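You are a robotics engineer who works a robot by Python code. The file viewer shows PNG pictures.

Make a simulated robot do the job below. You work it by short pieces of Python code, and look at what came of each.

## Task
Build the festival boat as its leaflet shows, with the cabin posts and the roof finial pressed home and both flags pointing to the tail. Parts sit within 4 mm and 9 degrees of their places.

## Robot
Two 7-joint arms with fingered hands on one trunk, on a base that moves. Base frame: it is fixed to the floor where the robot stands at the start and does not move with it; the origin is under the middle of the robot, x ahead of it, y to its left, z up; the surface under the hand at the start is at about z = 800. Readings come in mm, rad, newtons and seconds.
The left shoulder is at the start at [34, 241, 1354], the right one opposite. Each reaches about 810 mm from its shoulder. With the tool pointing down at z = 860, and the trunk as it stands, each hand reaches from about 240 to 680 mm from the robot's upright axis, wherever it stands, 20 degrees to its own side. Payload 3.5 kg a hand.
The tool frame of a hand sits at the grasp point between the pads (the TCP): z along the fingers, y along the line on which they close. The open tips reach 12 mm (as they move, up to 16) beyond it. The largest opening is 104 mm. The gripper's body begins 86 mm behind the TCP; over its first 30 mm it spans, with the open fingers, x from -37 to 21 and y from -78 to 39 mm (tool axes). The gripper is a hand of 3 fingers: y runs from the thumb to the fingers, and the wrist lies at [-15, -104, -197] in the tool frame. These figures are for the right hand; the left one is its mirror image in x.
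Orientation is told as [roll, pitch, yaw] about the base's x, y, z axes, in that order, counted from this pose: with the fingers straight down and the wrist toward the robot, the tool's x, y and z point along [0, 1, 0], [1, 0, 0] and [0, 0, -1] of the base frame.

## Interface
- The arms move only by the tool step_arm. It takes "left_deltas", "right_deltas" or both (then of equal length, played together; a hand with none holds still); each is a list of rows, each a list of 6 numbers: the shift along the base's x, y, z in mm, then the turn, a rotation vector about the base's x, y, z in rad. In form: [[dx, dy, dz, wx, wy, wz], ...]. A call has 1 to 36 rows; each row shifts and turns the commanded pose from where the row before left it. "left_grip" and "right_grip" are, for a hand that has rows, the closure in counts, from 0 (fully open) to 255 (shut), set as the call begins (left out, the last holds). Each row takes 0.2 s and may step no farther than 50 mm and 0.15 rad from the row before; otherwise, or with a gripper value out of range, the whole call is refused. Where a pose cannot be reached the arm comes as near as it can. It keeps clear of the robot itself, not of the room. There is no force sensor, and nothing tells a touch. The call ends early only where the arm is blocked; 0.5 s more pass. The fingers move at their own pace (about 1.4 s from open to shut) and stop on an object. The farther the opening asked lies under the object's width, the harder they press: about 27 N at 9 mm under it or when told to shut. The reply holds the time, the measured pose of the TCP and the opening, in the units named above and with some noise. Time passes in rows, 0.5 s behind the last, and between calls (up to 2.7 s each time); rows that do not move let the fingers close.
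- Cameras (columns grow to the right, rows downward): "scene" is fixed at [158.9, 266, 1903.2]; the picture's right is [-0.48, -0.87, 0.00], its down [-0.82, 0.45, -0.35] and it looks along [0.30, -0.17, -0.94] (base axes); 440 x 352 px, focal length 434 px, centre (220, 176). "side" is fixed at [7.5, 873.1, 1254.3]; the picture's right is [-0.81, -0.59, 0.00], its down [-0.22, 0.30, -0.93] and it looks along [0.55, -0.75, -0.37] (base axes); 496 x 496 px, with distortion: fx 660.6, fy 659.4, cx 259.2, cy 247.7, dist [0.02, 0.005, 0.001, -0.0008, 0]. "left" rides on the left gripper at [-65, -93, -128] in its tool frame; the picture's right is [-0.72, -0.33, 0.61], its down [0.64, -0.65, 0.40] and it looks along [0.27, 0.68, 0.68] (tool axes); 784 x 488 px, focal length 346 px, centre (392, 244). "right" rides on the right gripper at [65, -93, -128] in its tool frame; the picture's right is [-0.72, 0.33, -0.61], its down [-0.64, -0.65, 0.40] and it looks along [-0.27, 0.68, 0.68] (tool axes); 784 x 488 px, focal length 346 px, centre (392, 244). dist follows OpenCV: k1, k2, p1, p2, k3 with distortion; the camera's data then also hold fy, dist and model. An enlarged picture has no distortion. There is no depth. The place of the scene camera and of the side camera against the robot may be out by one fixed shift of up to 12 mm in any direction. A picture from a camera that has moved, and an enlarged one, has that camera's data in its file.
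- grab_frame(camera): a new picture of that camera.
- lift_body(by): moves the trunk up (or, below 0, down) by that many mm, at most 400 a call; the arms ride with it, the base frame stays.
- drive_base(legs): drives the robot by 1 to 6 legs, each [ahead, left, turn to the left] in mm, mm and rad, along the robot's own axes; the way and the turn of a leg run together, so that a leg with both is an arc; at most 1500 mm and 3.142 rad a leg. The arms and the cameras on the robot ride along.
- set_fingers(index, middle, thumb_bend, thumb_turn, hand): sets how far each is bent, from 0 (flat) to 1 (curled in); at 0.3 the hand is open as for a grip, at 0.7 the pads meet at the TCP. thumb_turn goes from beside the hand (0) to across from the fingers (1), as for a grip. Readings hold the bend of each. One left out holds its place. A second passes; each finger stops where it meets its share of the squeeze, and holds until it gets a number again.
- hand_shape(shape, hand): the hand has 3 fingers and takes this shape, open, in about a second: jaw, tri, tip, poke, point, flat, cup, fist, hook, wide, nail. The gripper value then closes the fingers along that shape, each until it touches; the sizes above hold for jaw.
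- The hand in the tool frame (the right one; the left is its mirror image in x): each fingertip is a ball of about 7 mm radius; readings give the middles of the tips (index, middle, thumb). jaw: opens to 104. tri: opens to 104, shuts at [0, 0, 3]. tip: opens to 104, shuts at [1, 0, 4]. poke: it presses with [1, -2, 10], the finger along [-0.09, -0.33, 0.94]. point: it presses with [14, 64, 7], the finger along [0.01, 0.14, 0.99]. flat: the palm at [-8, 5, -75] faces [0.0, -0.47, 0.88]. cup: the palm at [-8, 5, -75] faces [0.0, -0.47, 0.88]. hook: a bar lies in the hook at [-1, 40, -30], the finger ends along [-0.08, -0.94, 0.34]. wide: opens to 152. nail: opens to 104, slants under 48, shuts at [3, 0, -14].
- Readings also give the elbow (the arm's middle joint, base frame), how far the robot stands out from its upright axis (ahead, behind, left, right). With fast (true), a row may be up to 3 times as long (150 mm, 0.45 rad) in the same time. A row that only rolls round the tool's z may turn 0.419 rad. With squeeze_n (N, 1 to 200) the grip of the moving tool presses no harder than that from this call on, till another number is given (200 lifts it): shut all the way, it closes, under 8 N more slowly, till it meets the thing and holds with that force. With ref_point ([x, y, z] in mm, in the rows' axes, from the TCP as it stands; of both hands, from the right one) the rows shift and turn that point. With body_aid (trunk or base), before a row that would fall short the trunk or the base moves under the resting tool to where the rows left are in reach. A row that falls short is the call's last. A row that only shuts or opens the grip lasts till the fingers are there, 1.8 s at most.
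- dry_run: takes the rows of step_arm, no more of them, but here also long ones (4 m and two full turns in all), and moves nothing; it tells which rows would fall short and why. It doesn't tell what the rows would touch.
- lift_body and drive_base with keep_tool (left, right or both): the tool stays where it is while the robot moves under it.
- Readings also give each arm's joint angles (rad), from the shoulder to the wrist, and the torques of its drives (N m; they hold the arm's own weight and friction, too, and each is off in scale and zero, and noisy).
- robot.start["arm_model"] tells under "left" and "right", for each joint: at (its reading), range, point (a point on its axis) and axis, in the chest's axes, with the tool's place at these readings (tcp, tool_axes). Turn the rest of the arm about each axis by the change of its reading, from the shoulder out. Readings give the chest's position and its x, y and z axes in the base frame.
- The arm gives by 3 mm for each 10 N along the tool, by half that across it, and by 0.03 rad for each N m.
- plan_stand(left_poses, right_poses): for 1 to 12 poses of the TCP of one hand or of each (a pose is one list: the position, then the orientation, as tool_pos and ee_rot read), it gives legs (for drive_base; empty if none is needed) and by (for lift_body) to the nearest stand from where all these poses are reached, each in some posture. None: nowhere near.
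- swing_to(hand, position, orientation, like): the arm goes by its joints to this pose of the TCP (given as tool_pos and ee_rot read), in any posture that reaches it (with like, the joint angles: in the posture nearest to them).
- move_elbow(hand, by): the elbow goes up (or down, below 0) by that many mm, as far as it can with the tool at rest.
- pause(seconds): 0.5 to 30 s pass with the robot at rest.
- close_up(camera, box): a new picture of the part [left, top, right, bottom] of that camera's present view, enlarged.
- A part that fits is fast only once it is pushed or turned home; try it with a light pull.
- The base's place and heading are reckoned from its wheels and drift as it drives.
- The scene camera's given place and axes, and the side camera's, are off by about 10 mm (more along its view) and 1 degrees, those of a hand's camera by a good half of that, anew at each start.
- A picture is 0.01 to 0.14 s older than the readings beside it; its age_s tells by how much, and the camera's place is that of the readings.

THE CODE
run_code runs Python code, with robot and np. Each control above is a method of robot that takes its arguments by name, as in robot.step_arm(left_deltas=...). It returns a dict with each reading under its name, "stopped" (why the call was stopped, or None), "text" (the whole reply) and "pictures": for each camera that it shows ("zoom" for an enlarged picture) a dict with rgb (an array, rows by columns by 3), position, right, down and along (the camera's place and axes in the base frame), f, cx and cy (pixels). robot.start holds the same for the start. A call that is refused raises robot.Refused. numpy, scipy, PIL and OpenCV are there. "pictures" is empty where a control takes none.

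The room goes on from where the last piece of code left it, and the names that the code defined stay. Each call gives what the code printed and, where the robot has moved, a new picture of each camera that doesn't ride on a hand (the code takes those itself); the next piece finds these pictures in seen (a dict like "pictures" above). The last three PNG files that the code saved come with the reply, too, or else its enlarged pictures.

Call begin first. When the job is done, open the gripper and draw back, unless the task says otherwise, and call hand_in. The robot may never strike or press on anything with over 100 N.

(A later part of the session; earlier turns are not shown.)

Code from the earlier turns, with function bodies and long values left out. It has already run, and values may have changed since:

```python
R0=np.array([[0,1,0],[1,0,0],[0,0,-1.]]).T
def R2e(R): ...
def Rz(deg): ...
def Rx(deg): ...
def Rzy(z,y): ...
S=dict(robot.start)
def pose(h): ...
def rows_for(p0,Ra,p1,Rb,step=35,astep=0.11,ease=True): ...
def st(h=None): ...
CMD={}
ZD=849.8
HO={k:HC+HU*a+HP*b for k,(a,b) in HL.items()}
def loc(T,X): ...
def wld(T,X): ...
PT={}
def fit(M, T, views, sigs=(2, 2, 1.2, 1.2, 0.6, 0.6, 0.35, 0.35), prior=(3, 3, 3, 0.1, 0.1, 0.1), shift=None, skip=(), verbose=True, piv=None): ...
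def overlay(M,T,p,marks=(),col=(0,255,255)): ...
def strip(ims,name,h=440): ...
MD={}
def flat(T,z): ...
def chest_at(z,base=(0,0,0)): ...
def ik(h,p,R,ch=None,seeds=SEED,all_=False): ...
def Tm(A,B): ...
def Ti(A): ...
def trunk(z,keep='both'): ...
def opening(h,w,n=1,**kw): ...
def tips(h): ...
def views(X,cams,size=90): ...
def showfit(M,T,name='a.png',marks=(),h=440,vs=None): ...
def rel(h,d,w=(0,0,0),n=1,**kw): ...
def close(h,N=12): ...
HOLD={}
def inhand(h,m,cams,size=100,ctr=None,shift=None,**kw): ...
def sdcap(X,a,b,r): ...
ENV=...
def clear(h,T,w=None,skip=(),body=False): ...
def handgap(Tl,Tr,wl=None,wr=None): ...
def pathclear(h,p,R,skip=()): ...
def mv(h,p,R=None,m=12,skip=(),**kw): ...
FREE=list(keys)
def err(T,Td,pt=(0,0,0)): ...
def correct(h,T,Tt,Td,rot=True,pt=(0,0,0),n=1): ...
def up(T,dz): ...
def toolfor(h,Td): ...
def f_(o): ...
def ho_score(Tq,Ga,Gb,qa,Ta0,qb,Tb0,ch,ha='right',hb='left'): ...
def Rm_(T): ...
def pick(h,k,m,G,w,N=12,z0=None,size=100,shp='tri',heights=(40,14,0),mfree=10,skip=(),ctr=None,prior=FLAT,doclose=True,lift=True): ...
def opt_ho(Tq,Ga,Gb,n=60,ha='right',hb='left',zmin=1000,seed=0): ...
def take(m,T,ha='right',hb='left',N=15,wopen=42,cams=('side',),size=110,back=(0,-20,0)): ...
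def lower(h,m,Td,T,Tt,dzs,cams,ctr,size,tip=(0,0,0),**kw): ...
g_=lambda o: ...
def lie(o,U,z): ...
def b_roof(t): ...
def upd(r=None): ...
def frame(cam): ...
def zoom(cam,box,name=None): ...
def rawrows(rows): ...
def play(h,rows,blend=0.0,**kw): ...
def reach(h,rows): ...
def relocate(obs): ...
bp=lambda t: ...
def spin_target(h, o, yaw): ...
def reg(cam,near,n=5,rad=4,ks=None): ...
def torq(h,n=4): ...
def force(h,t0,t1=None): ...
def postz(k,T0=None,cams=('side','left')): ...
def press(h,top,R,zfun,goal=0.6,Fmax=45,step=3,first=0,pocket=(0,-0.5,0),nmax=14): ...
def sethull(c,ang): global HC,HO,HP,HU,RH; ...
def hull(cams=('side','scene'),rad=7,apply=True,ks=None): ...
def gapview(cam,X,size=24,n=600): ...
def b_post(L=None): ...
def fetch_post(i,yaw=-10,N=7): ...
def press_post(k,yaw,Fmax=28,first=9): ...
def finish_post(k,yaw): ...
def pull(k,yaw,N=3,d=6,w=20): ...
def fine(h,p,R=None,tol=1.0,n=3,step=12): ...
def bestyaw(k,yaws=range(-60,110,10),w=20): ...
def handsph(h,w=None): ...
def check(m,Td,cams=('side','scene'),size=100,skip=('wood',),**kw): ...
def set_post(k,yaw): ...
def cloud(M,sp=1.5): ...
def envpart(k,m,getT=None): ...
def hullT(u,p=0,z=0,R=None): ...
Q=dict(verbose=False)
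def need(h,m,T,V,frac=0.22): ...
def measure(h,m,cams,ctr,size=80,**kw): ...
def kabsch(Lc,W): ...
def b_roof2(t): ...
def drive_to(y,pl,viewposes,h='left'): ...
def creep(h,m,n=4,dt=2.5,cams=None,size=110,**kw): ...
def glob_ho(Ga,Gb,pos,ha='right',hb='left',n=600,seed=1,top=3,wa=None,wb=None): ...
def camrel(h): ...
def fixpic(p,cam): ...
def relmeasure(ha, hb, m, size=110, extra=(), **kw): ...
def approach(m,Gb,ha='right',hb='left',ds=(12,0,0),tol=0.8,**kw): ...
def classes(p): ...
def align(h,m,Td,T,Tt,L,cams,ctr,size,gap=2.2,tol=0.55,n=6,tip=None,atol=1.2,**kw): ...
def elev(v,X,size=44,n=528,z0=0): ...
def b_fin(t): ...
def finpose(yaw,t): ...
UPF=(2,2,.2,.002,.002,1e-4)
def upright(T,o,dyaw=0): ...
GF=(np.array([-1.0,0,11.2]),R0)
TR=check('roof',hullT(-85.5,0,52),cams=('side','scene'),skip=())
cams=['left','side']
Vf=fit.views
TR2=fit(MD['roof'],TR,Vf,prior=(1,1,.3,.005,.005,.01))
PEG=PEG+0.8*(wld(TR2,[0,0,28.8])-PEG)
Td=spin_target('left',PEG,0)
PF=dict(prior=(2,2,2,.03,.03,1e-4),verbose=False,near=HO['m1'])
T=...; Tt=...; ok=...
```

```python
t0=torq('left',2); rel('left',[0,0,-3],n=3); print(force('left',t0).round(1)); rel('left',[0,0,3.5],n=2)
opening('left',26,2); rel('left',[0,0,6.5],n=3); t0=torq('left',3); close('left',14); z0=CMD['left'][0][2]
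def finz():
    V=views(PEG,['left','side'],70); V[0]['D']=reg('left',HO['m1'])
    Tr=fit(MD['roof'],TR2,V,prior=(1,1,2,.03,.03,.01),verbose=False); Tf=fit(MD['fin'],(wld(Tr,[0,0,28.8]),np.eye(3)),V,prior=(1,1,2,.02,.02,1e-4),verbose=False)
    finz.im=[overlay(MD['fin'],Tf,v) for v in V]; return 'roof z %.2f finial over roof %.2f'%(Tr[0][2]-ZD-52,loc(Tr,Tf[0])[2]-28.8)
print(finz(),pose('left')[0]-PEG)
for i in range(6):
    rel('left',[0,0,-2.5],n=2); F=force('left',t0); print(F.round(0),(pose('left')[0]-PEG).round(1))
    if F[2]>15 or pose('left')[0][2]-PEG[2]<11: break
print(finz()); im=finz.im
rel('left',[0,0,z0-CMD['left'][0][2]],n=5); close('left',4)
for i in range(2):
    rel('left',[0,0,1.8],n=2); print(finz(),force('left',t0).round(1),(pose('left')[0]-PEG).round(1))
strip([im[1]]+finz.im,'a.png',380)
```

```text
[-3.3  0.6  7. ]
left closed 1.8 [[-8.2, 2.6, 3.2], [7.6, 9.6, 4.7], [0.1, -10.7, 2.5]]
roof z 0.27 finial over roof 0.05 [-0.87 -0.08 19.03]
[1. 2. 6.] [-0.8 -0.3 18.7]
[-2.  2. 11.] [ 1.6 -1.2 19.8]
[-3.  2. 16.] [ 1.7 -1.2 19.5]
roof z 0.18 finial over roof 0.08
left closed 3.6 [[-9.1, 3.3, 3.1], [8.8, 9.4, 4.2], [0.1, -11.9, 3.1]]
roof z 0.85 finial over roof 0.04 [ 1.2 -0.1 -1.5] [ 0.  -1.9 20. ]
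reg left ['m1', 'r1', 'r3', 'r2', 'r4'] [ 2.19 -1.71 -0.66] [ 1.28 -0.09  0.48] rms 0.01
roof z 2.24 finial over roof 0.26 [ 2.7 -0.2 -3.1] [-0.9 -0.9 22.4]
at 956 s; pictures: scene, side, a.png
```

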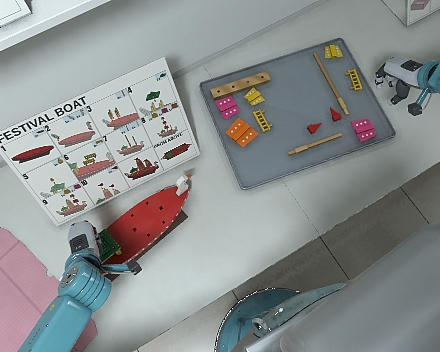

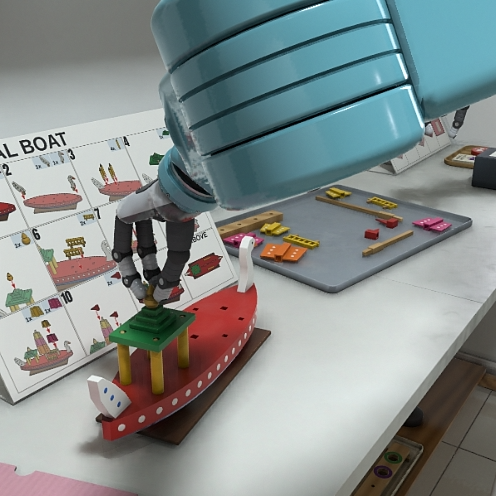

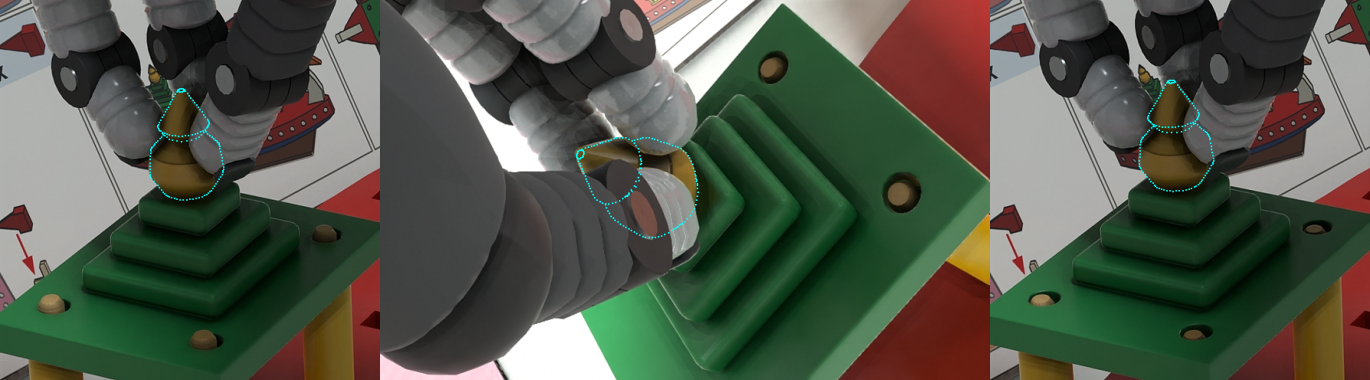

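```python
rel('left',[0,0,-5],n=4); print(finz()); opening('left',28,2); rel('left',[0,0,1.5]); rel('left',[0,0,45],n=5); hull(); TR2=check('roof',hullT(-85.5,0,52),cams=('left','side'),skip=()); PEG=wld(TR2,[0,0,28.8]); print(finz())
ENV['finial']=lambda X:sdcap(X,hullT(-85.5,0,85)[0],hullT(-85.5,0,100)[0],8)
strip(finz.im,'a.png',300)
mv('left',pose('left')[0]+[-20,0,50],m=5); mv('left',[420,500,1060],R0)
PT['rail1']=flat(PT['rail1'],807.4); PT['rail2']=flat(PT['rail2'],807.4)
def spin(T): return T[0],T[1]@Rz(180)
GRail=(np.array([0,7.6,10.]),Rzy([0,-1,0],[1,0,0]))
for k in['rail1','rail2']:
    for s in(1,-1):
        G=(GRail[0],Rzy([0,-1,0],[s,0,0])); Tp=Tm(PT[k],G); print(k,s,np.degrees(R2e(Tp[1])[2]).round(),clear('right',Tp,76,skip=(k,'table')),g_(ik('right',*Tp,chest_at(1180,(3,115,0)))))
```

```text
roof z 0.34 finial over roof -0.04
hull moved [ 0.01 -0.  ] -0.02 deg; n 11 med 0.02
   part err (bow,port,up) [ 0.23 -0.6  -0.01] deg [-0.31  0.53  0.26]
roof z 0.11 finial over roof 0.48
rail1 1 176.0 (-0.8, 'yel1', (0, -45, 3)) None
rail1 -1 -4.0 (-0.6, 'yel1', (0, 45, 4)) (0.83, 283, 1023)
rail2 1 -17.0 (5.6, 'rim1', (0, 45, 4)) (1.15, 211, 1064)
rail2 -1 163.0 (5.3, 'rim1', (0, -45, 3)) None
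at 963 s; pictures: scene, side, a.png
```

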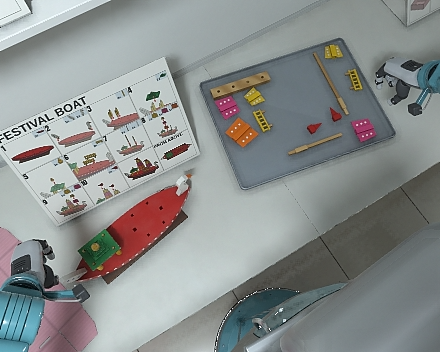

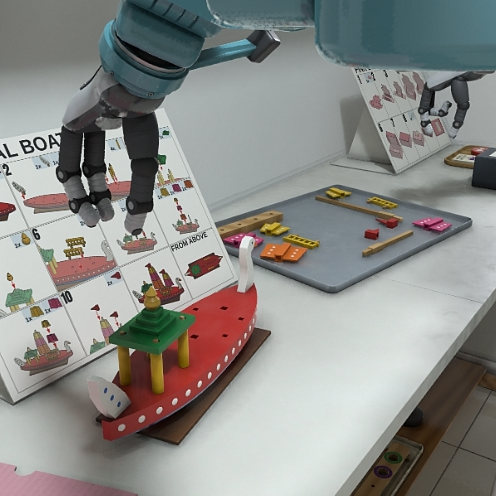

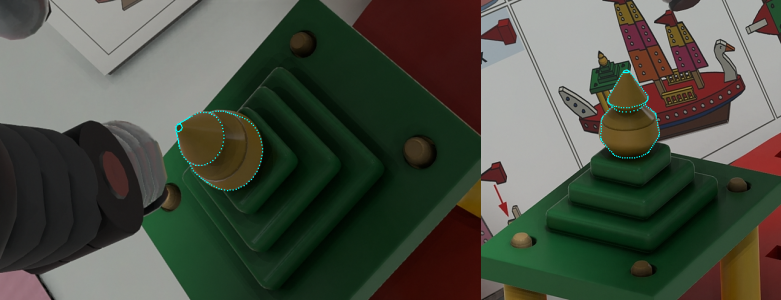

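```python
def seat(h,Fgoal=3.0,dmax=4):
    # press the open fingertips lightly on the floor
    t0=seat.t0; d=0
    while d<dmax:
        F=force(h,t0,torq(h,2))
        if F[2]>Fgoal: break
        rel(h,[0,0,-1.0]); d+=1
    print(' seated after',d,'mm; F',F.round(1),'z',pose(h)[0][2])
def pickflat(h,k,m,G,w,N,shp,Fgoal=3.0,size=100,lift=10,**kw):
    pick(h,k,m,(G[0]+PT[k][1].T@[0,0,2.5],G[1]),w,size=size,shp=shp,heights=(35,12,0),doclose=False,**kw)
    T=Tm(pose(h),HOLD[h]); seat.t0=torq(h,3); rel(h,[0,0,-2.5],n=2); seat(h,Fgoal)
    HOLD[h]=Tm(Ti(pose(h)),T); close(h,N); rel(h,[0,0,lift+2],n=5); ENV.pop(k,None)
trunk(1190); mv('right',[540,-200,960],R0)
G=(np.array([3,7.6,10.]),Rzy([0,-1,0],[-1,0,0]))
pickflat('right','rail1','rail',G,78,5,'tip')
creep.R=G[1]; T=creep('right','rail',n=4,size=90); print(loc(T,tips('right')).round(1)); showfit(MD['rail'],T,h=440)
```

```text
at 35 part seen off by [0.51 0.79 0.14] 0.2 deg; edges 629 / 652 tool [-0.43  0.21 37.77]
 at 12 part seen off by [ 0.11 -0.43  0.04] 0.2 deg; edges 580 / 649 tool [ 0.47  0.22 12.77]
 at 0 part seen off by [-1.46  1.44 -0.17] 0.2 deg; edges 566 / 647 tool [-0.23 -0.09 -0.23]
 seated after 1 mm; F [ 0.3 -0.1  3.1] z 815.27
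right closed 59.4 [[-0.5, 38.6, 4.8], [-9.4, -2.3, -53.9], [-0.5, -36.7, 3.1]]
982.2 [-4.9   9.56  8.49] [-4.2  -0.53  5.39] 51.0 px [395.1 270.9]
984.7 [-4.53  9.58  8.45] [-4.25 -0.42  5.33] 50.3 px [409.7 250.6]
987.2 [-4.52  9.49  8.58] [-4.93 -1.36  5.45] 50.8 px [409.1 253.3]
989.7 [-4.34  9.63  8.55] [-4.88 -1.09  5.4 ] 50.8 px [408.6 251.3]
[[-38.    1.9   8.2]
 [ -6.9  65.4  -5.4]
 [ 28.5  10.5   7.9]]
at 990 s; pictures: scene, side, a.png
```

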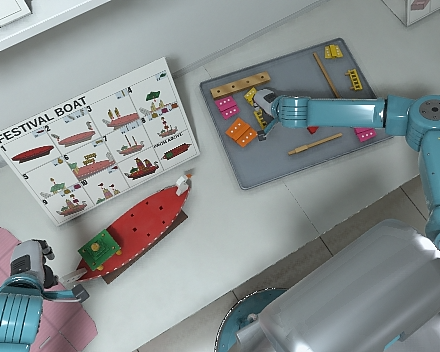

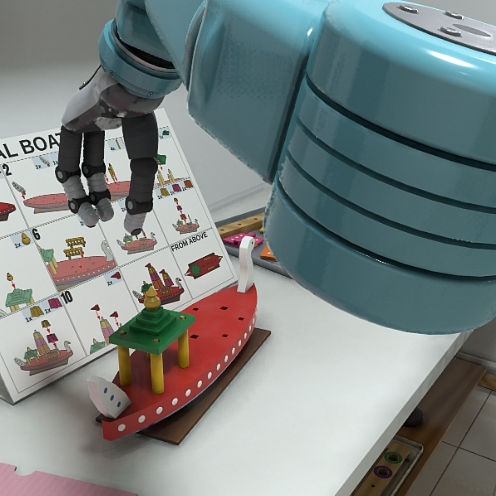

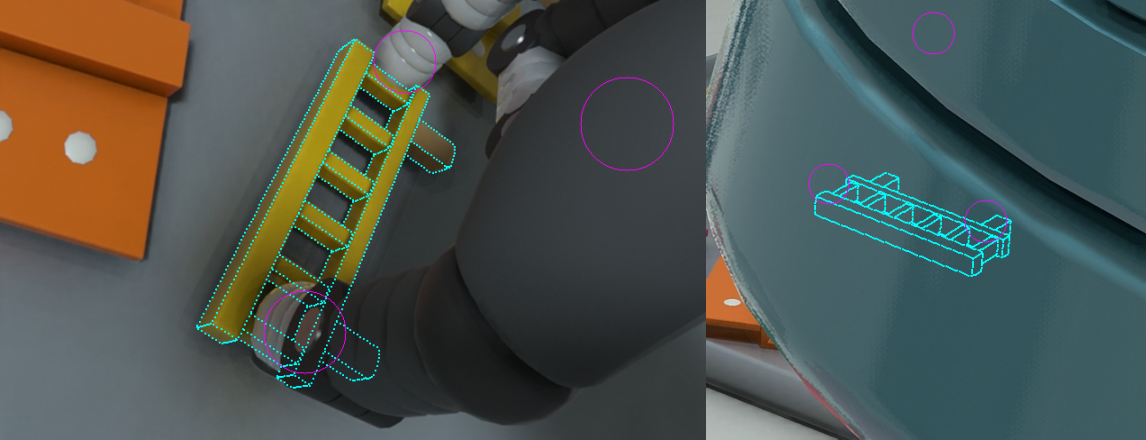

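```python
print(T[0][2]); GBr=(np.array([0,0,18.5]),Rzy([0,0,-1],[0,1,0]))
rel('right',[0,0,25],n=4); mv('right',[560,-60,890],Rx(40)@R0,step=15,astep=0.06,m=8)
T=inhand('right','rail',['right','scene'],90); need('right','rail',T,fit.views); print(S['right_gripper_width'],Ti(HOLD['right'])[0])
opening('left',26); Tb=Tm(T,GBr); print(handgap(Tb,pose('right'),26),f_(ik('left',*Tb)))
mv('left',[470,200,1030],Rz(-30)@R0); mv('left',Tb[0]-55*Tb[1][:,2],Tb[1]); st()
T=relmeasure('right','left','rail',90); HOLD['right']=Tm(Ti(pose('right')),T); showfit(MD['rail'],T,h=400)
```

```text
817.1536922479403
fit: d [ 0.06 -0.45  0.35] [ 0.21 -0.68 -0.88] shift [-0.    0.    0.62 -1.36] [(483, 0.09), (477, 0.17)] sd [0.25 0.48 0.18 0.38 0.16 0.25]
50.1 [-4.52 10.03  8.21]
(7.2, [-8.0, 20.0, 4.0], [0.0, -32.0, 3.0]) None
Traceback (most recent call last):
  File "code111", line 6, in <module>
    mv('left',[470,200,1030],Rz(-30)@R0); mv('left',Tb[0]-55*Tb[1][:,2],Tb[1]); st()
                                          ~~^^^^^^^^^^^^^^^^^^^^^^^^^^^^^^^^^^
  File "code38", line 36, in mv
    if c[0]<m: raise RuntimeError('clearance %s'%(c,))
               ^^^^^^^^^^^^^^^^^^^^^^^^^^^^^^^^^^^^^^^
RuntimeError: clearance (-17.2, 'swan', (-65, -97, -133))
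at 998 s; pictures: scene, side, 3250_zoom.png, 3251_zoom.png
```

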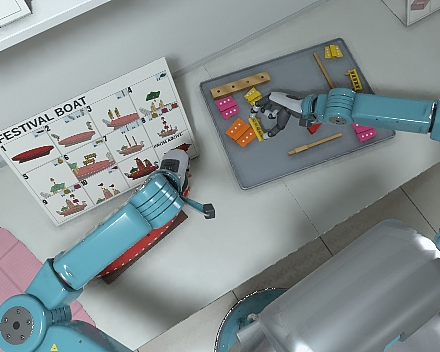

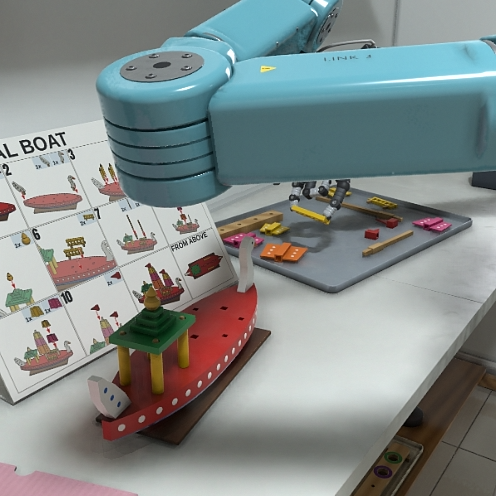

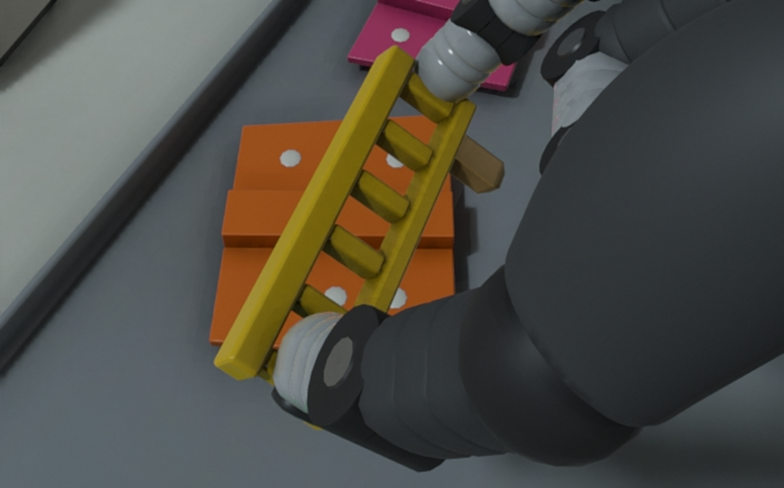

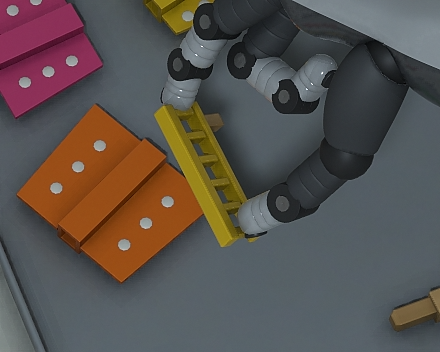

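```python
GBr=(np.array([-4,0,18.5]),Rzy([0,0,-1],[0,1,0]))
Ta=(np.array([520,0,990.]),Rx(50)@R0); Tq=Tm(Ta,HOLD['right'])
Tq=opt_ho(Tq,Ti(HOLD['right']),GBr,60,zmin=930)
Ta=Tm(Tq,Ti(HOLD['right'])); Tb=Tm(Tq,GBr); Tb0=(Tb[0]-55*Tb[1][:,2],Tb[1])
print(reach('right',rows_for(*CMD['right'],*Ta)),pathclear('right',*Ta)); print(reach('left',rows_for(*CMD['left'],*Tb0)),pathclear('left',*Tb0),handgap(Tb,Ta,26))
mv('right',*Ta,step=18,astep=0.06); mv('left',*Tb0); st()
T=relmeasure('right','left','rail',90); HOLD['right']=Tm(Ti(pose('right')),T); showfit(MD['rail'],T,h=400)
```

```text
0.2736652339765244 0.48 [ 614.69   40.15 1057.01] zA [-0.39  0.84 -0.38] zB [-0.09 -0.53 -0.84] (0.84, array([ 1.37,  0.47, -0.9 ,  1.02,  1.9 , -1.16,  0.56]), array([ 339.15, -243.63, 1107.35])) (0.48, array([ 1.46,  0.09, -0.85,  0.79,  1.85, -1.13, -0.79]), array([ 371.19,  358.89, 1127.83]))
(True, 'every row is in reach') (69.3, 'orange', (0, 33, 4))
(True, 'every row is in reach') (98.9, 'swan', (8, 20, 4)) (10.8, [-8.0, 20.0, 4.0], [0.0, -33.0, 3.0])
left [622.19, 79.35, 1117.97] [-0.264, -0.508, -1.2287] w 25.9 q [1.55, 0.154, -0.876, 0.798, 1.923, -1.19, -0.747] elb [375.51, 380.38, 1156.07]
right [622.8, 36.15, 1068.77] [1.161, 0.288, 0.3133] w 50.2 q [1.51, 0.546, -1.234, 1.038, 2.196, -1.018, 0.49] elb [340.08, -261.53, 1137.07]
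chest [52.9, 114.3, 1187.8] [0.9898, -0.0054, -0.1421] base [3.7, 114.8, -0.005]
fit: d [ 1.65 -0.52 -0.93] [0.7  0.4  0.26] shift [ 0.   -0.    0.61 -1.82] [(442, 0.13), (390, 0.15)] sd [0.15 0.22 0.49 0.32 0.17 0.18]
at 1003 s; pictures: scene, side, a.png
```

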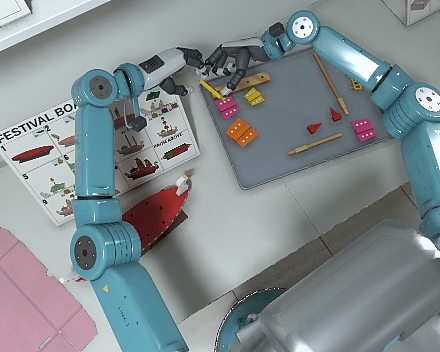

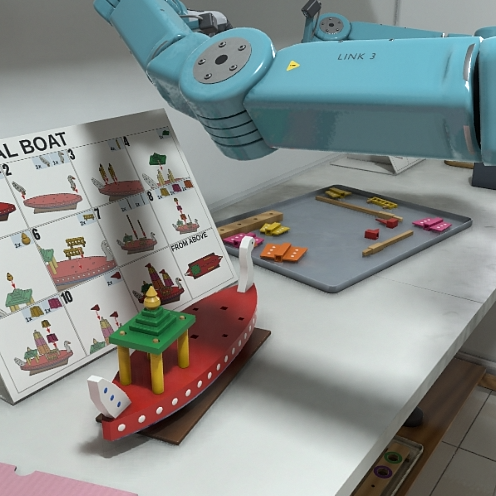

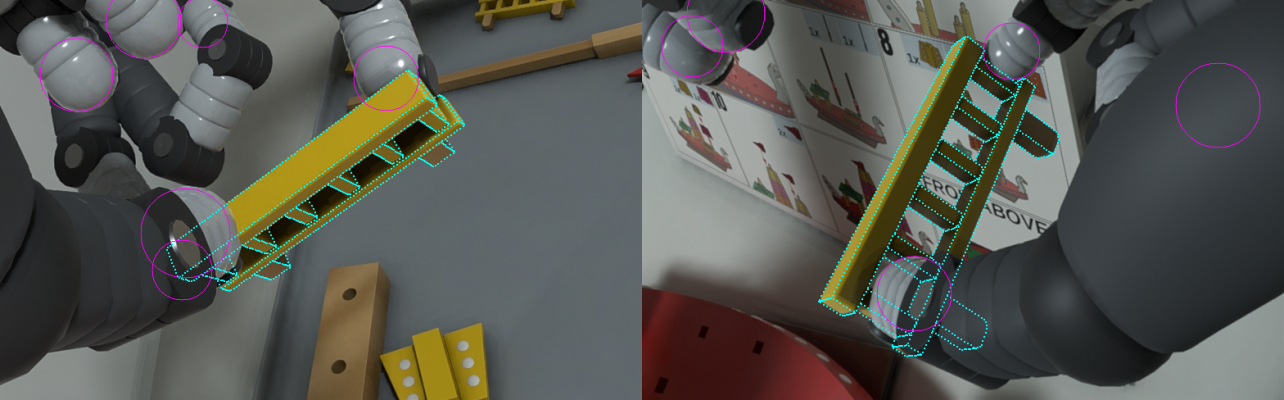

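```python
GBr=(np.array([0,0,15.6]),Rzy([0,0,-1],[0,1,0])); print(handgap(Tm(T,GBr),pose('right'),24))
T,ok=approach('rail',GBr,ds=(25,10,0,0),size=90)
if ok:
    close('left',10); HOLD['left']=Tm(Ti(pose('left')),T)
    opening('right',56,2); rel('right',-6*pose('right')[1][:,2],n=2); opening('right',70,2)
    rel('right',-25*pose('right')[1][:,2],n=3); rel('right',-35*pose('right')[1][:,2],n=3)
    T=inhand('left','rail',['left','right'],90); print(Ti(HOLD['left']),S['left_gripper_width'])
showfit(MD['rail'],T,h=400)
```

```text
(4.4, [-8.0, 19.0, 4.0], [0.0, -32.0, 3.0])
 taker off by [-3.74 -0.39 57.89]
 taker off by [-0.36  1.44 25.25]
 taker off by [-0.13  0.27 10.05]
 taker off by [-0.26 -0.5  -2.4 ]
 taker off by [-0.05 -0.86  0.  ]
left closed 2.3 [[-7.6, 6.2, 3.3], [9.1, 5.4, 3.1], [-0.9, -10.2, 3.0]]
fit: d [ 0.28 -4.6   2.4 ] [-7.65 -1.47  0.56] shift [ 0.   -0.    0.16 -2.  ] [(285, 0.1), (323, 0.13)] sd [0.16 0.29 0.45 0.46 0.16 0.25]
(array([-0.1 ,  2.39, 13.98]), array([[-1.  ,  0.  , -0.02],
       [-0.  ,  0.99,  0.14],
       [ 0.02,  0.14, -0.99]])) 2.8
at 1015 s; pictures: scene, side, a.png
```

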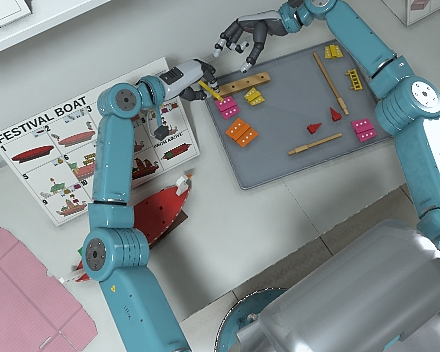

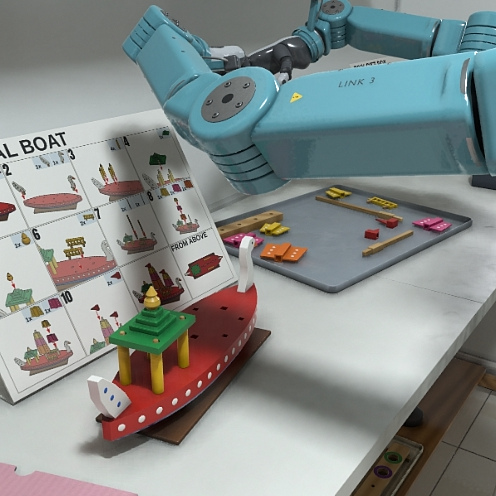

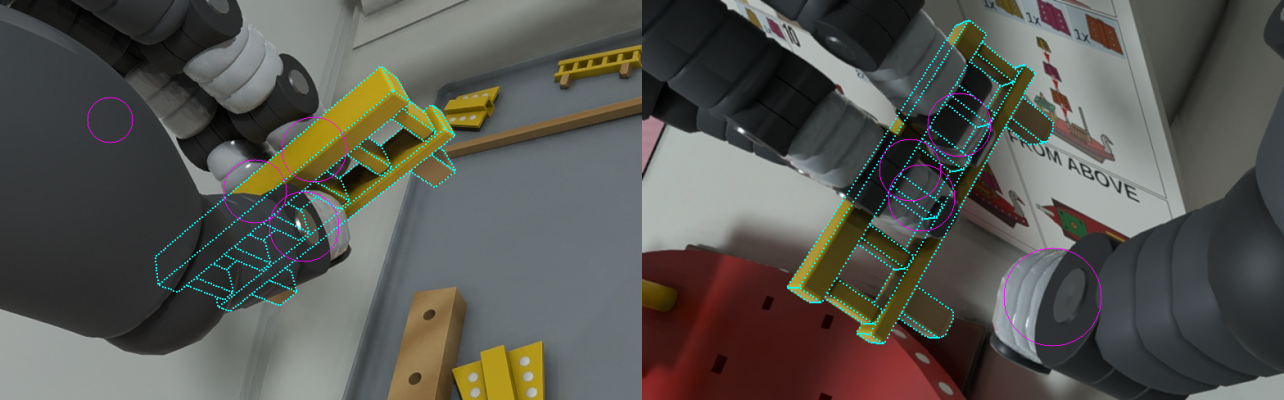

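```python
mv('right',[520,-200,1020],Rx(10)@R0); hull()
Td=hullT(46,33); print(clear('left',toolfor('left',Td),18),clear('left',toolfor('left',Td),18,skip=('hull',)))
mv('left',*toolfor('left',up(Td,150)),step=25); trunk(1260); mv('left',*toolfor('left',up(Td,28)),step=20,m=8)
mv('right',[440,90,950],Rz(55)@Rx(10)@R0); st()
cams=['left','side','right']; T,Tt=measure('left','rail',cams,[0,0,3],90); err(T,Td,[0,0,-12]); showfit(MD['rail'],T,marks=[HO['r1'],HO['r2']],h=380)
```

```text
hull moved [-0.02  0.  ] 0.03 deg; n 8 med 0.03
(1.0, 'hull', (0, -16, 3)) (47.8, 'table', (0, -16, 3))
left err [-2.43  1.15  1.59] [-0.2 -0.3 -0.3] deg
left [518.62, 310.02, 893.77] [0.018, -0.142, 0.2243] w 2.6 q [1.096, 0.737, -1.494, 1.899, 0.278, -1.368, 1.557] elb [263.26, 535.45, 1128.67]
right [439.08, 88.0, 951.37] [0.168, 0.003, 0.9573] w 68.4 q [1.482, 0.604, -1.726, 1.848, 1.265, -0.71, 0.419] elb [309.68, -273.33, 1206.27]
chest [34.2, 115.1, 1258.9] [0.996, -0.0055, -0.089] base [3.7, 114.8, -0.005]
fit: d [-0.67 -0.63  0.84] [ 1.47 -1.57  9.44] shift [ 0.    0.    0.   -0.    0.02 -0.02] [(283, 0.15), (237, 0.14), (345, 0.16)] sd [0.11 0.15 0.17 0.31 0.19 0.21]
   part err (bow,port,up) [-1.37 -1.06 30.4 ] deg [ 1.65 -1.81  9.06]
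at 1028 s; pictures: scene, side, a.png
```

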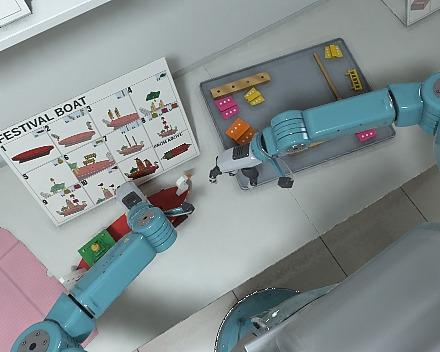

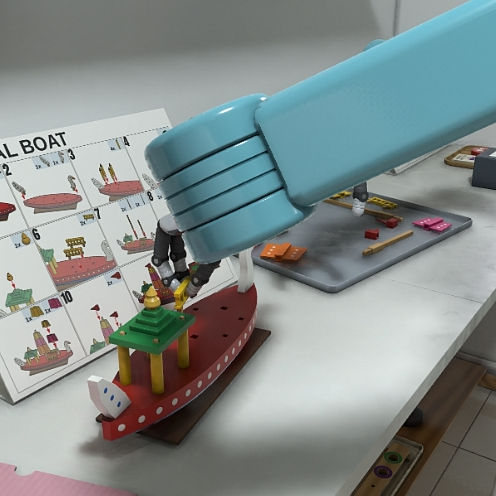

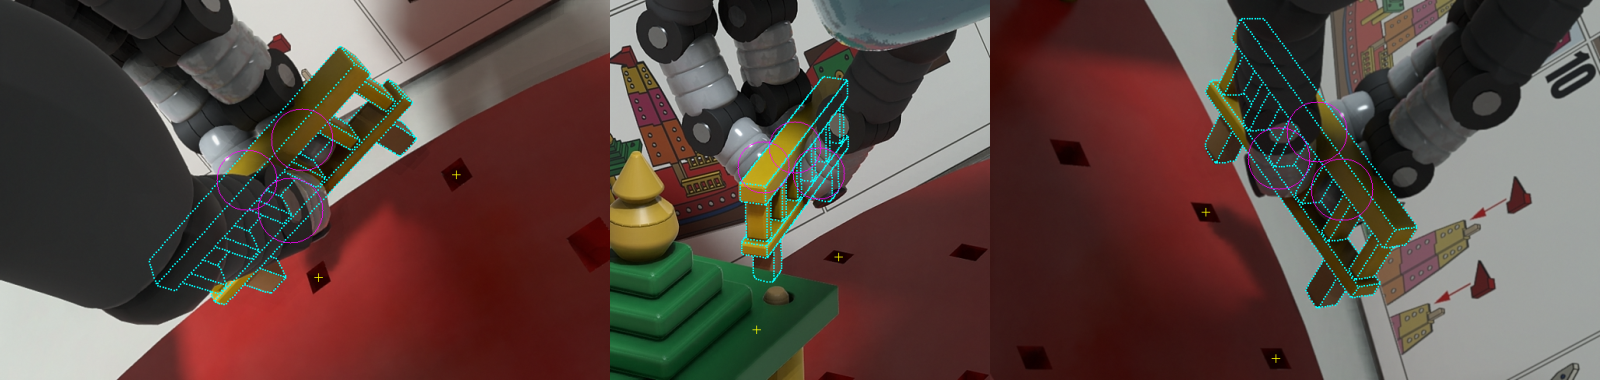

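```python
print(S['left_fingertips'])
correct('left',T,Tt,up(Td,22),pt=[0,0,-12]); T,Tt=measure('left','rail',cams,[0,0,3],90); err(T,Td,[0,0,-12]); print(S['left_fingertips'])
for k in['r1','r2']: FREE.remove(k)
T,Tt,ok=align('left','rail',Td,T,Tt,12,cams,[0,0,3],90,atol=0.9,**Q)
if ok: T,Tt,ok=lower('left','rail',Td,T,Tt,[8,4,0.5],cams,[0,0,8],90,tip=[0,0,-12],**Q)
showfit(MD['rail'],T,h=380); print(ok)
```

```text
[[-9.2, 3.2, 3.1], [7.8, 3.5, 2.2], [0.4, -9.8, 2.8]]
fit: d [0.08 0.07 0.23] [ 0.04 -0.91  0.77] shift [-0.   -0.    0.01 -0.02 -0.02 -0.  ] [(259, 0.17), (198, 0.18), (246, 0.16)] sd [0.1  0.16 0.18 0.35 0.19 0.19]
   part err (bow,port,up) [-0.88  1.55 21.07] deg [-0.05 -0.8   1.16]
[[-8.4, 4.2, 3.4], [7.8, 3.5, 2.2], [0.5, -10.0, 2.4]]
   part err (bow,port,up) [ 0.89  0.55 15.66] deg [ 0.4  -0.35  1.07]
   part err (bow,port,up) [ 0.41 -1.05 14.11] deg [ 0.32 -0.15  0.02]
   part err (bow,port,up) [ 0.18 -0.96 13.76] deg [ 0.08  0.04 -0.08]
   part err (bow,port,up) [ 0.18 -0.53 13.58] deg [ 0.2  -0.06 -0.13]
   part err (bow,port,up) [-0.11  0.64  8.33] deg [-0.01 -0.14  0.17]
   part err (bow,port,up) [-0.58  0.54  4.21] deg [-0.99  0.04  0.24]
   part err (bow,port,up) [-0.56  0.74  0.31] deg [0.02 0.03 0.13]
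True
at 1034 s; pictures: scene, side, a.png
```

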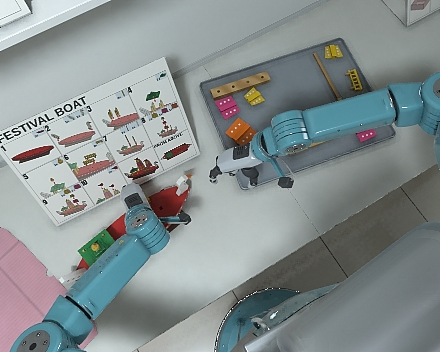

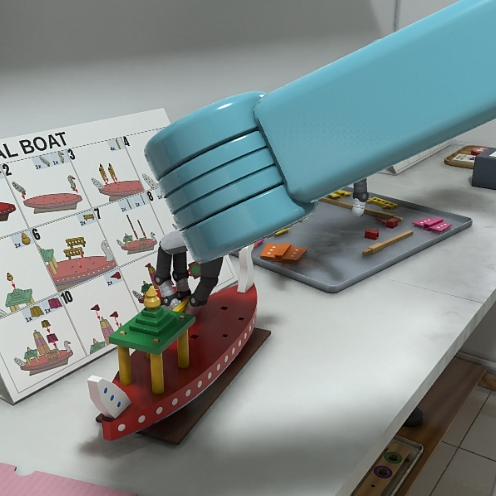

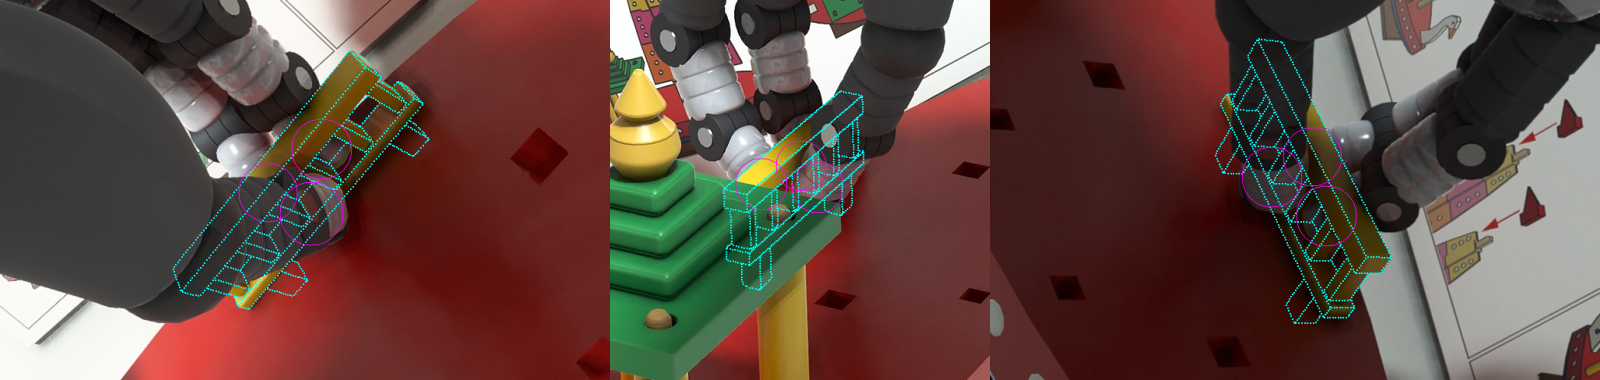

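```python
opening('left',24,2); rel('left',[0,0,30],n=5); rel('left',[-10,0,50],n=3); hull(); check('rail',hullT(46,33),cams=('left','right'))
envpart('railP','rail',lambda:hullT(46,33))
mv('left',[420,430,1060],R0,m=8); mv('right',[500,-150,1000],R0); trunk(1190); mv('right',[560,-360,960],Rz(-17)@R0)
G=(np.array([0,7.6,10.]),Rzy([0,-1,0],[1,0,0])@Rx(-1.6)); print((Tm(PT['rail2'],G)[1]@np.array([[0,45,4.2],[0,-45,3]]).T)[2])
pickflat('right','rail2','rail',G,78,5,'tip',Fgoal=4)
creep.R=G[1]; T=creep('right','rail',n=2,size=90,cams=['right','scene']); print(loc(T,tips('right')).round(1),T[0][2]); showfit(MD['rail'],T,h=400)
```

```text
hull moved [0.   0.01] 0.01 deg; n 5 med 0.02
   part err (bow,port,up) [0.08 0.27 0.32] deg [ 0.57 -0.37 -0.29]
[-2.94 -4.26]
 at 35 part seen off by [-1.19  1.12 -0.02] 0.1 deg; edges 650 / 673 tool [-0.46 -0.06 34.07]
 at 12 part seen off by [-0.33  1.33  0.01] 0.5 deg; edges 605 / 669 tool [-0.66  0.84 10.97]
 at 0 part seen off by [-1.38  1.36 -0.05] 0.2 deg; edges 596 / 668 tool [-0.56  0.54  0.37]
 seated after 3 mm; F [-0.8 -0.5  5.4] z 814.67
right closed 59.6 [[-0.4, 28.9, 4.6], [-8.4, -3.2, -56.0], [0.8, -45.0, 3.0]]
1065.1 [ 1.78 10.67 10.64] [4.74 0.74 4.83] 53.3 px [360.5 240. ]
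1067.6 [ 1.75 10.8  10.68] [4.78 0.66 4.83] 53.3 px [380.9 233.1]
[[ 29.6  10.   10.8]
 [ -7.4  66.5  23.5]
 [-38.1   3.   10.7]] 814.3282915134486
at 1068 s; pictures: scene, side, a.png
```

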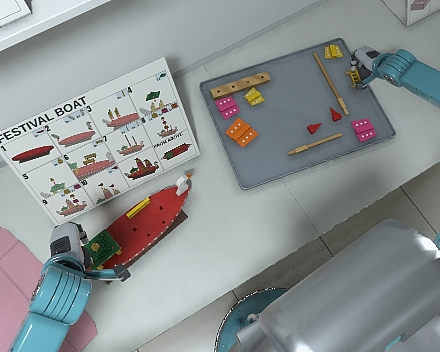

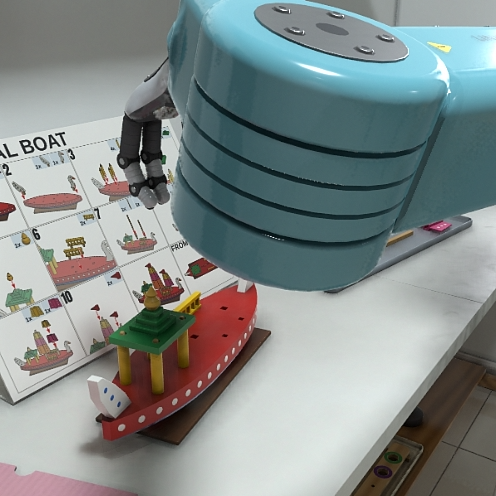

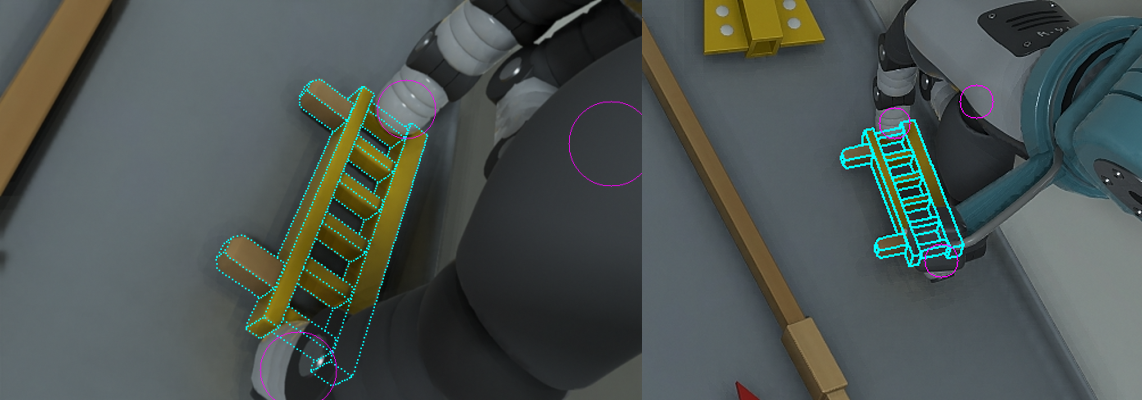

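```python
import inspect
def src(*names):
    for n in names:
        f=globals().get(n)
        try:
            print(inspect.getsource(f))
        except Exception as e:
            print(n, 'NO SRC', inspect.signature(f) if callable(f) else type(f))
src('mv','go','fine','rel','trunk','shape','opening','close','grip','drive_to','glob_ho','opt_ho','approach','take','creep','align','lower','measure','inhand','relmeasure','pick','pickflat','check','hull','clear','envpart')
st()
print(HOLD, ENV.keys(), FREE)
```

```text
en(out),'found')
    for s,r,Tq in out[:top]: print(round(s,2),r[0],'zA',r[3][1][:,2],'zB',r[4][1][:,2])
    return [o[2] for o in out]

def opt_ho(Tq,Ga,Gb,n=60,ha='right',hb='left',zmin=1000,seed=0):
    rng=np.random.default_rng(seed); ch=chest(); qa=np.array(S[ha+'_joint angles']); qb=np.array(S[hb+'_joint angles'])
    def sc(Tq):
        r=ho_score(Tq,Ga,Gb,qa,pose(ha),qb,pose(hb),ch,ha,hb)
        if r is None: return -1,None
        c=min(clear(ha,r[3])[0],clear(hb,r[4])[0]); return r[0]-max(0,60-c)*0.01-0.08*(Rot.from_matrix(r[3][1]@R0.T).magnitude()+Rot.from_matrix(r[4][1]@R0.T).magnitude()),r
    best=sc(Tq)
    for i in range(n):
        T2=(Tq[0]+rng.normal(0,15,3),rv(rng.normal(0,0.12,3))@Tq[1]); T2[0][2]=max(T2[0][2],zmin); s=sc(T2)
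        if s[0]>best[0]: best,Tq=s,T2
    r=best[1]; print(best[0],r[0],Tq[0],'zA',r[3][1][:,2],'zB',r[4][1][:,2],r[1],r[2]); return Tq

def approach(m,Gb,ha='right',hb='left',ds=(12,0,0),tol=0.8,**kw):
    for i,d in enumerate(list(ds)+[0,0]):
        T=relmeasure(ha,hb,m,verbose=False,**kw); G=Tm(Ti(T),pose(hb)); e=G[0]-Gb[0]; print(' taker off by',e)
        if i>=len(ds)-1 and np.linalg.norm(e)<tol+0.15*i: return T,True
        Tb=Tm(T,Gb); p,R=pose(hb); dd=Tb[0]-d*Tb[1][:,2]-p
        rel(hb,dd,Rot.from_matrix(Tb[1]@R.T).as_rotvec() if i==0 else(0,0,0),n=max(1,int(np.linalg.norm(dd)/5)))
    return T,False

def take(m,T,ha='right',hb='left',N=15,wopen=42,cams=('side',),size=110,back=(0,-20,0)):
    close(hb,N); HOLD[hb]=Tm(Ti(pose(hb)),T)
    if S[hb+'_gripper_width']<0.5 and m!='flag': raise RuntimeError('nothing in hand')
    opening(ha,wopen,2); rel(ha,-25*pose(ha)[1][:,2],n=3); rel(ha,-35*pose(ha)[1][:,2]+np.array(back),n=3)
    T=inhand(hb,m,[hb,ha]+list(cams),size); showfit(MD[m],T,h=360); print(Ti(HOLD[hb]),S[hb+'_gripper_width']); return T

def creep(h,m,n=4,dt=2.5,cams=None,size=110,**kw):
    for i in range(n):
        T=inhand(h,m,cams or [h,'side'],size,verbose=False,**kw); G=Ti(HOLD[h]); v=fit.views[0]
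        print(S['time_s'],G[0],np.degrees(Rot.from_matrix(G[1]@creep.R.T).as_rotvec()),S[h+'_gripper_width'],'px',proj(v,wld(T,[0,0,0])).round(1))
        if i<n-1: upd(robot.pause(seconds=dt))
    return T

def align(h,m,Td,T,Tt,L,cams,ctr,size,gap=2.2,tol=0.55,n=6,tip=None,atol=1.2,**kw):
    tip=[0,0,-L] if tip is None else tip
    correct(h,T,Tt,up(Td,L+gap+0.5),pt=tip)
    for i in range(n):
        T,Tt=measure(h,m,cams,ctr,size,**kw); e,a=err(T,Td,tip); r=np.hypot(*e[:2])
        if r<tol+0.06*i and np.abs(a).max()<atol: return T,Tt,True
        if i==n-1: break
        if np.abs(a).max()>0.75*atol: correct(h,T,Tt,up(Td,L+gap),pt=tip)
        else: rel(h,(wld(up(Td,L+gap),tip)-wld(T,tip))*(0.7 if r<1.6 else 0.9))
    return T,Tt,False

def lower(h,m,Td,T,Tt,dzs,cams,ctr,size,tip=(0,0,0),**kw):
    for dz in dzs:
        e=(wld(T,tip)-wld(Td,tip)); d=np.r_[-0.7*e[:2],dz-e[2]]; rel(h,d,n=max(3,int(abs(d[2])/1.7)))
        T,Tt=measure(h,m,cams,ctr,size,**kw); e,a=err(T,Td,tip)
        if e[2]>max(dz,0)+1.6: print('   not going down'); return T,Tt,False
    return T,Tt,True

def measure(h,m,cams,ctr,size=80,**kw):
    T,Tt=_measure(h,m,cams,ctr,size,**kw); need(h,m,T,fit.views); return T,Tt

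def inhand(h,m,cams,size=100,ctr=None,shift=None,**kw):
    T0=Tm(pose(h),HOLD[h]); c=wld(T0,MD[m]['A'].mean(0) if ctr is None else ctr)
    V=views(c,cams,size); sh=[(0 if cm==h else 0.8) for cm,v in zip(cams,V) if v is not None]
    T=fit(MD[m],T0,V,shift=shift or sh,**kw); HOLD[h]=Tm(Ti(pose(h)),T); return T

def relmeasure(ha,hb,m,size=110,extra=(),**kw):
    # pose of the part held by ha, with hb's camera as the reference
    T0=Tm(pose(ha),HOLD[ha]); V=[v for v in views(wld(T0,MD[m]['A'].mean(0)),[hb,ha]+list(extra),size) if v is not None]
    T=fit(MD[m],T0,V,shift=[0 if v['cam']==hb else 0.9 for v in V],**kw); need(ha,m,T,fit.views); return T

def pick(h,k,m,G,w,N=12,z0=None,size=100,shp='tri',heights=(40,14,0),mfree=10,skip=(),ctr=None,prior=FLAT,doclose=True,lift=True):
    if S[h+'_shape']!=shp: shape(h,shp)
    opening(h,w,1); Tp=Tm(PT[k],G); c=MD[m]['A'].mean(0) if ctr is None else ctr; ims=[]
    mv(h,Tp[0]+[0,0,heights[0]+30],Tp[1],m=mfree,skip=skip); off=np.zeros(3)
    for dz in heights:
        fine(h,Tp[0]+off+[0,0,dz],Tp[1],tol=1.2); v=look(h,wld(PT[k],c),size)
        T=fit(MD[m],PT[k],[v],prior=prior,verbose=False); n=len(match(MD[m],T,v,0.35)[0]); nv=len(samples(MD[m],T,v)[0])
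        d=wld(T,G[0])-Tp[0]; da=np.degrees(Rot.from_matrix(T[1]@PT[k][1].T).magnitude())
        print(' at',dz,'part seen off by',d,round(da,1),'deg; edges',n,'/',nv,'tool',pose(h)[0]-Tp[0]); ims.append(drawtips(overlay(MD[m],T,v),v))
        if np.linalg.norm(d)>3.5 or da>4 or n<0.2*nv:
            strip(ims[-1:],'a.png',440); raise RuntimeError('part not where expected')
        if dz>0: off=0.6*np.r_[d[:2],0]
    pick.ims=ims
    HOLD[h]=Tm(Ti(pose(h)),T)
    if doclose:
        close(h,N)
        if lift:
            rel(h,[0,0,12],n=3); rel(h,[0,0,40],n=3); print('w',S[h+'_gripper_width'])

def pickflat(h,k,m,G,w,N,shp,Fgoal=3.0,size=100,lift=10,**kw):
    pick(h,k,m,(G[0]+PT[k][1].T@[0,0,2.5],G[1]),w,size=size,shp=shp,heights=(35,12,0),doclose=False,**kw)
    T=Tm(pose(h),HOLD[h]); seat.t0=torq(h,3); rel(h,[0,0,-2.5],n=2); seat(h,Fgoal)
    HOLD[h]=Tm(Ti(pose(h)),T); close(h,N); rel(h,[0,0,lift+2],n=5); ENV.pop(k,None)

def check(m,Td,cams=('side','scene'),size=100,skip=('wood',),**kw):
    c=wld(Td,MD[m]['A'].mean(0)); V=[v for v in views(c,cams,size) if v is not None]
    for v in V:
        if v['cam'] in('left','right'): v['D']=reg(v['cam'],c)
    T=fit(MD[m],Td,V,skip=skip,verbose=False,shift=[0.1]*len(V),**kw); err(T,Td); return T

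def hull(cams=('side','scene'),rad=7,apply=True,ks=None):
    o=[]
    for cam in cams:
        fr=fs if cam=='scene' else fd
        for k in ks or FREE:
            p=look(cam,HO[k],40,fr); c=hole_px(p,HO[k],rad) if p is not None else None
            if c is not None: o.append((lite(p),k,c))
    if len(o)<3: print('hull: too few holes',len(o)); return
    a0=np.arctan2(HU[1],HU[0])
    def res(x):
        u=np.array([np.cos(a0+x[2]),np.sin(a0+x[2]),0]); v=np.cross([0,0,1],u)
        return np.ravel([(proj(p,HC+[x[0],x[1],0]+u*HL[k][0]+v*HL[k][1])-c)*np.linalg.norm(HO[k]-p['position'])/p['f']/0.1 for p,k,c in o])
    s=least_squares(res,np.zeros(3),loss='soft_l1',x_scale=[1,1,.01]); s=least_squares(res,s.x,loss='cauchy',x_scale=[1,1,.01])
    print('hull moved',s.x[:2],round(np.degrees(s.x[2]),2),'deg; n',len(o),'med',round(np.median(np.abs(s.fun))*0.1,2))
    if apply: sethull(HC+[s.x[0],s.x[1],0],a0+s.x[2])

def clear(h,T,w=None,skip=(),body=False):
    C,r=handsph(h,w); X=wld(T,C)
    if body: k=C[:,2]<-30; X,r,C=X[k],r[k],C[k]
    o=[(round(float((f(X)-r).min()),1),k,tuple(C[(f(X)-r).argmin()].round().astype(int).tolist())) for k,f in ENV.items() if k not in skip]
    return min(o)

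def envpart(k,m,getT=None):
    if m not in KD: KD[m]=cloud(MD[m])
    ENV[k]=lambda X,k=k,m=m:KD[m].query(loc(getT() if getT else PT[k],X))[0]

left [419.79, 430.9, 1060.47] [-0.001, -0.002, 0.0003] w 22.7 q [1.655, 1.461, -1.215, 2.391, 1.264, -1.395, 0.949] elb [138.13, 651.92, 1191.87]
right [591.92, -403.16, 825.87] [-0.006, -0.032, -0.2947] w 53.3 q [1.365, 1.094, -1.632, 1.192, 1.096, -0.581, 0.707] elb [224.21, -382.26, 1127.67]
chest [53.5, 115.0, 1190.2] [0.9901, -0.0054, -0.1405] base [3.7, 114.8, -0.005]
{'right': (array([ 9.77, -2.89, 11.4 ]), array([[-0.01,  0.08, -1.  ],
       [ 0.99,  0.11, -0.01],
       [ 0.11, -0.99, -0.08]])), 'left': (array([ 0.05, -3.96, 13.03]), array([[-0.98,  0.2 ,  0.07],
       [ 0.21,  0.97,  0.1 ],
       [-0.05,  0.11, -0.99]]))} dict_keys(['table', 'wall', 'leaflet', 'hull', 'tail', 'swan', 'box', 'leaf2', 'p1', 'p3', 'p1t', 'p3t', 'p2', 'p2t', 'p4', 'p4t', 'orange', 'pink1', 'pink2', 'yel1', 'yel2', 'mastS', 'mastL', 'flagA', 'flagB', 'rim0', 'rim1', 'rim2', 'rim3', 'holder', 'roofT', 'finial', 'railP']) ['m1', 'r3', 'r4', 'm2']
at 1068 s; pictures: none, as the robot has not moved
```

```python
rel('right',[0,0,30],n=4); print(S['right_gripper_width'])
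T=inhand('right','rail',['right','side'],90); G=Ti(HOLD['right']); print(G)
showfit(MD['rail'],T)
print(T)
print(MD['rail']['A'].min(0),MD['rail']['A'].max(0))
for k in ['mastS','mastL','orange','pink','yellow','flag']: print(k,np.vstack([MD[k]['A'],MD[k]['B']]).min(0),np.vstack([MD[k]['A'],MD[k]['B']]).max(0))
```

```text
53.3
fit: d [ 1.03 -1.43  0.71] [0.13 0.89 0.86] shift [0. 0. 0. 0.] [(527, 0.1), (0, 0)] sd [0.49 0.62 0.25 0.54 0.18 0.39]
(array([ 0.81, 12.23,  9.95]), array([[ 0.  ,  1.  ,  0.1 ],
       [ 0.08,  0.1 , -0.99],
       [-1.  ,  0.01, -0.08]]))
(array([ 591.7 , -391.89,  842.72]), array([[ 0.95,  0.09, -0.28],
       [-0.29,  0.06, -0.95],
       [-0.07,  0.99,  0.09]]))
[-33.59  -3.6  -12.06] [33.59  3.6  21.69]
mastS [ -5.69  -5.69 -20.01] [  5.69   5.69 142.57]
mastL [ -5.75  -5.75 -20.  ] [  5.75   5.75 202.  ]
orange [-37.8   -6.94 -30.04] [37.8   6.94 30.04]
pink [-32.88  -6.91 -24.91] [32.88  6.91 24.91]
yellow [-26.81  -6.89 -19.99] [26.81  6.89 19.99]
flag [-37.67  -6.82   0.  ] [ 6.82  6.82 22.39]
at 1069 s; pictures: scene, side, a.png
```

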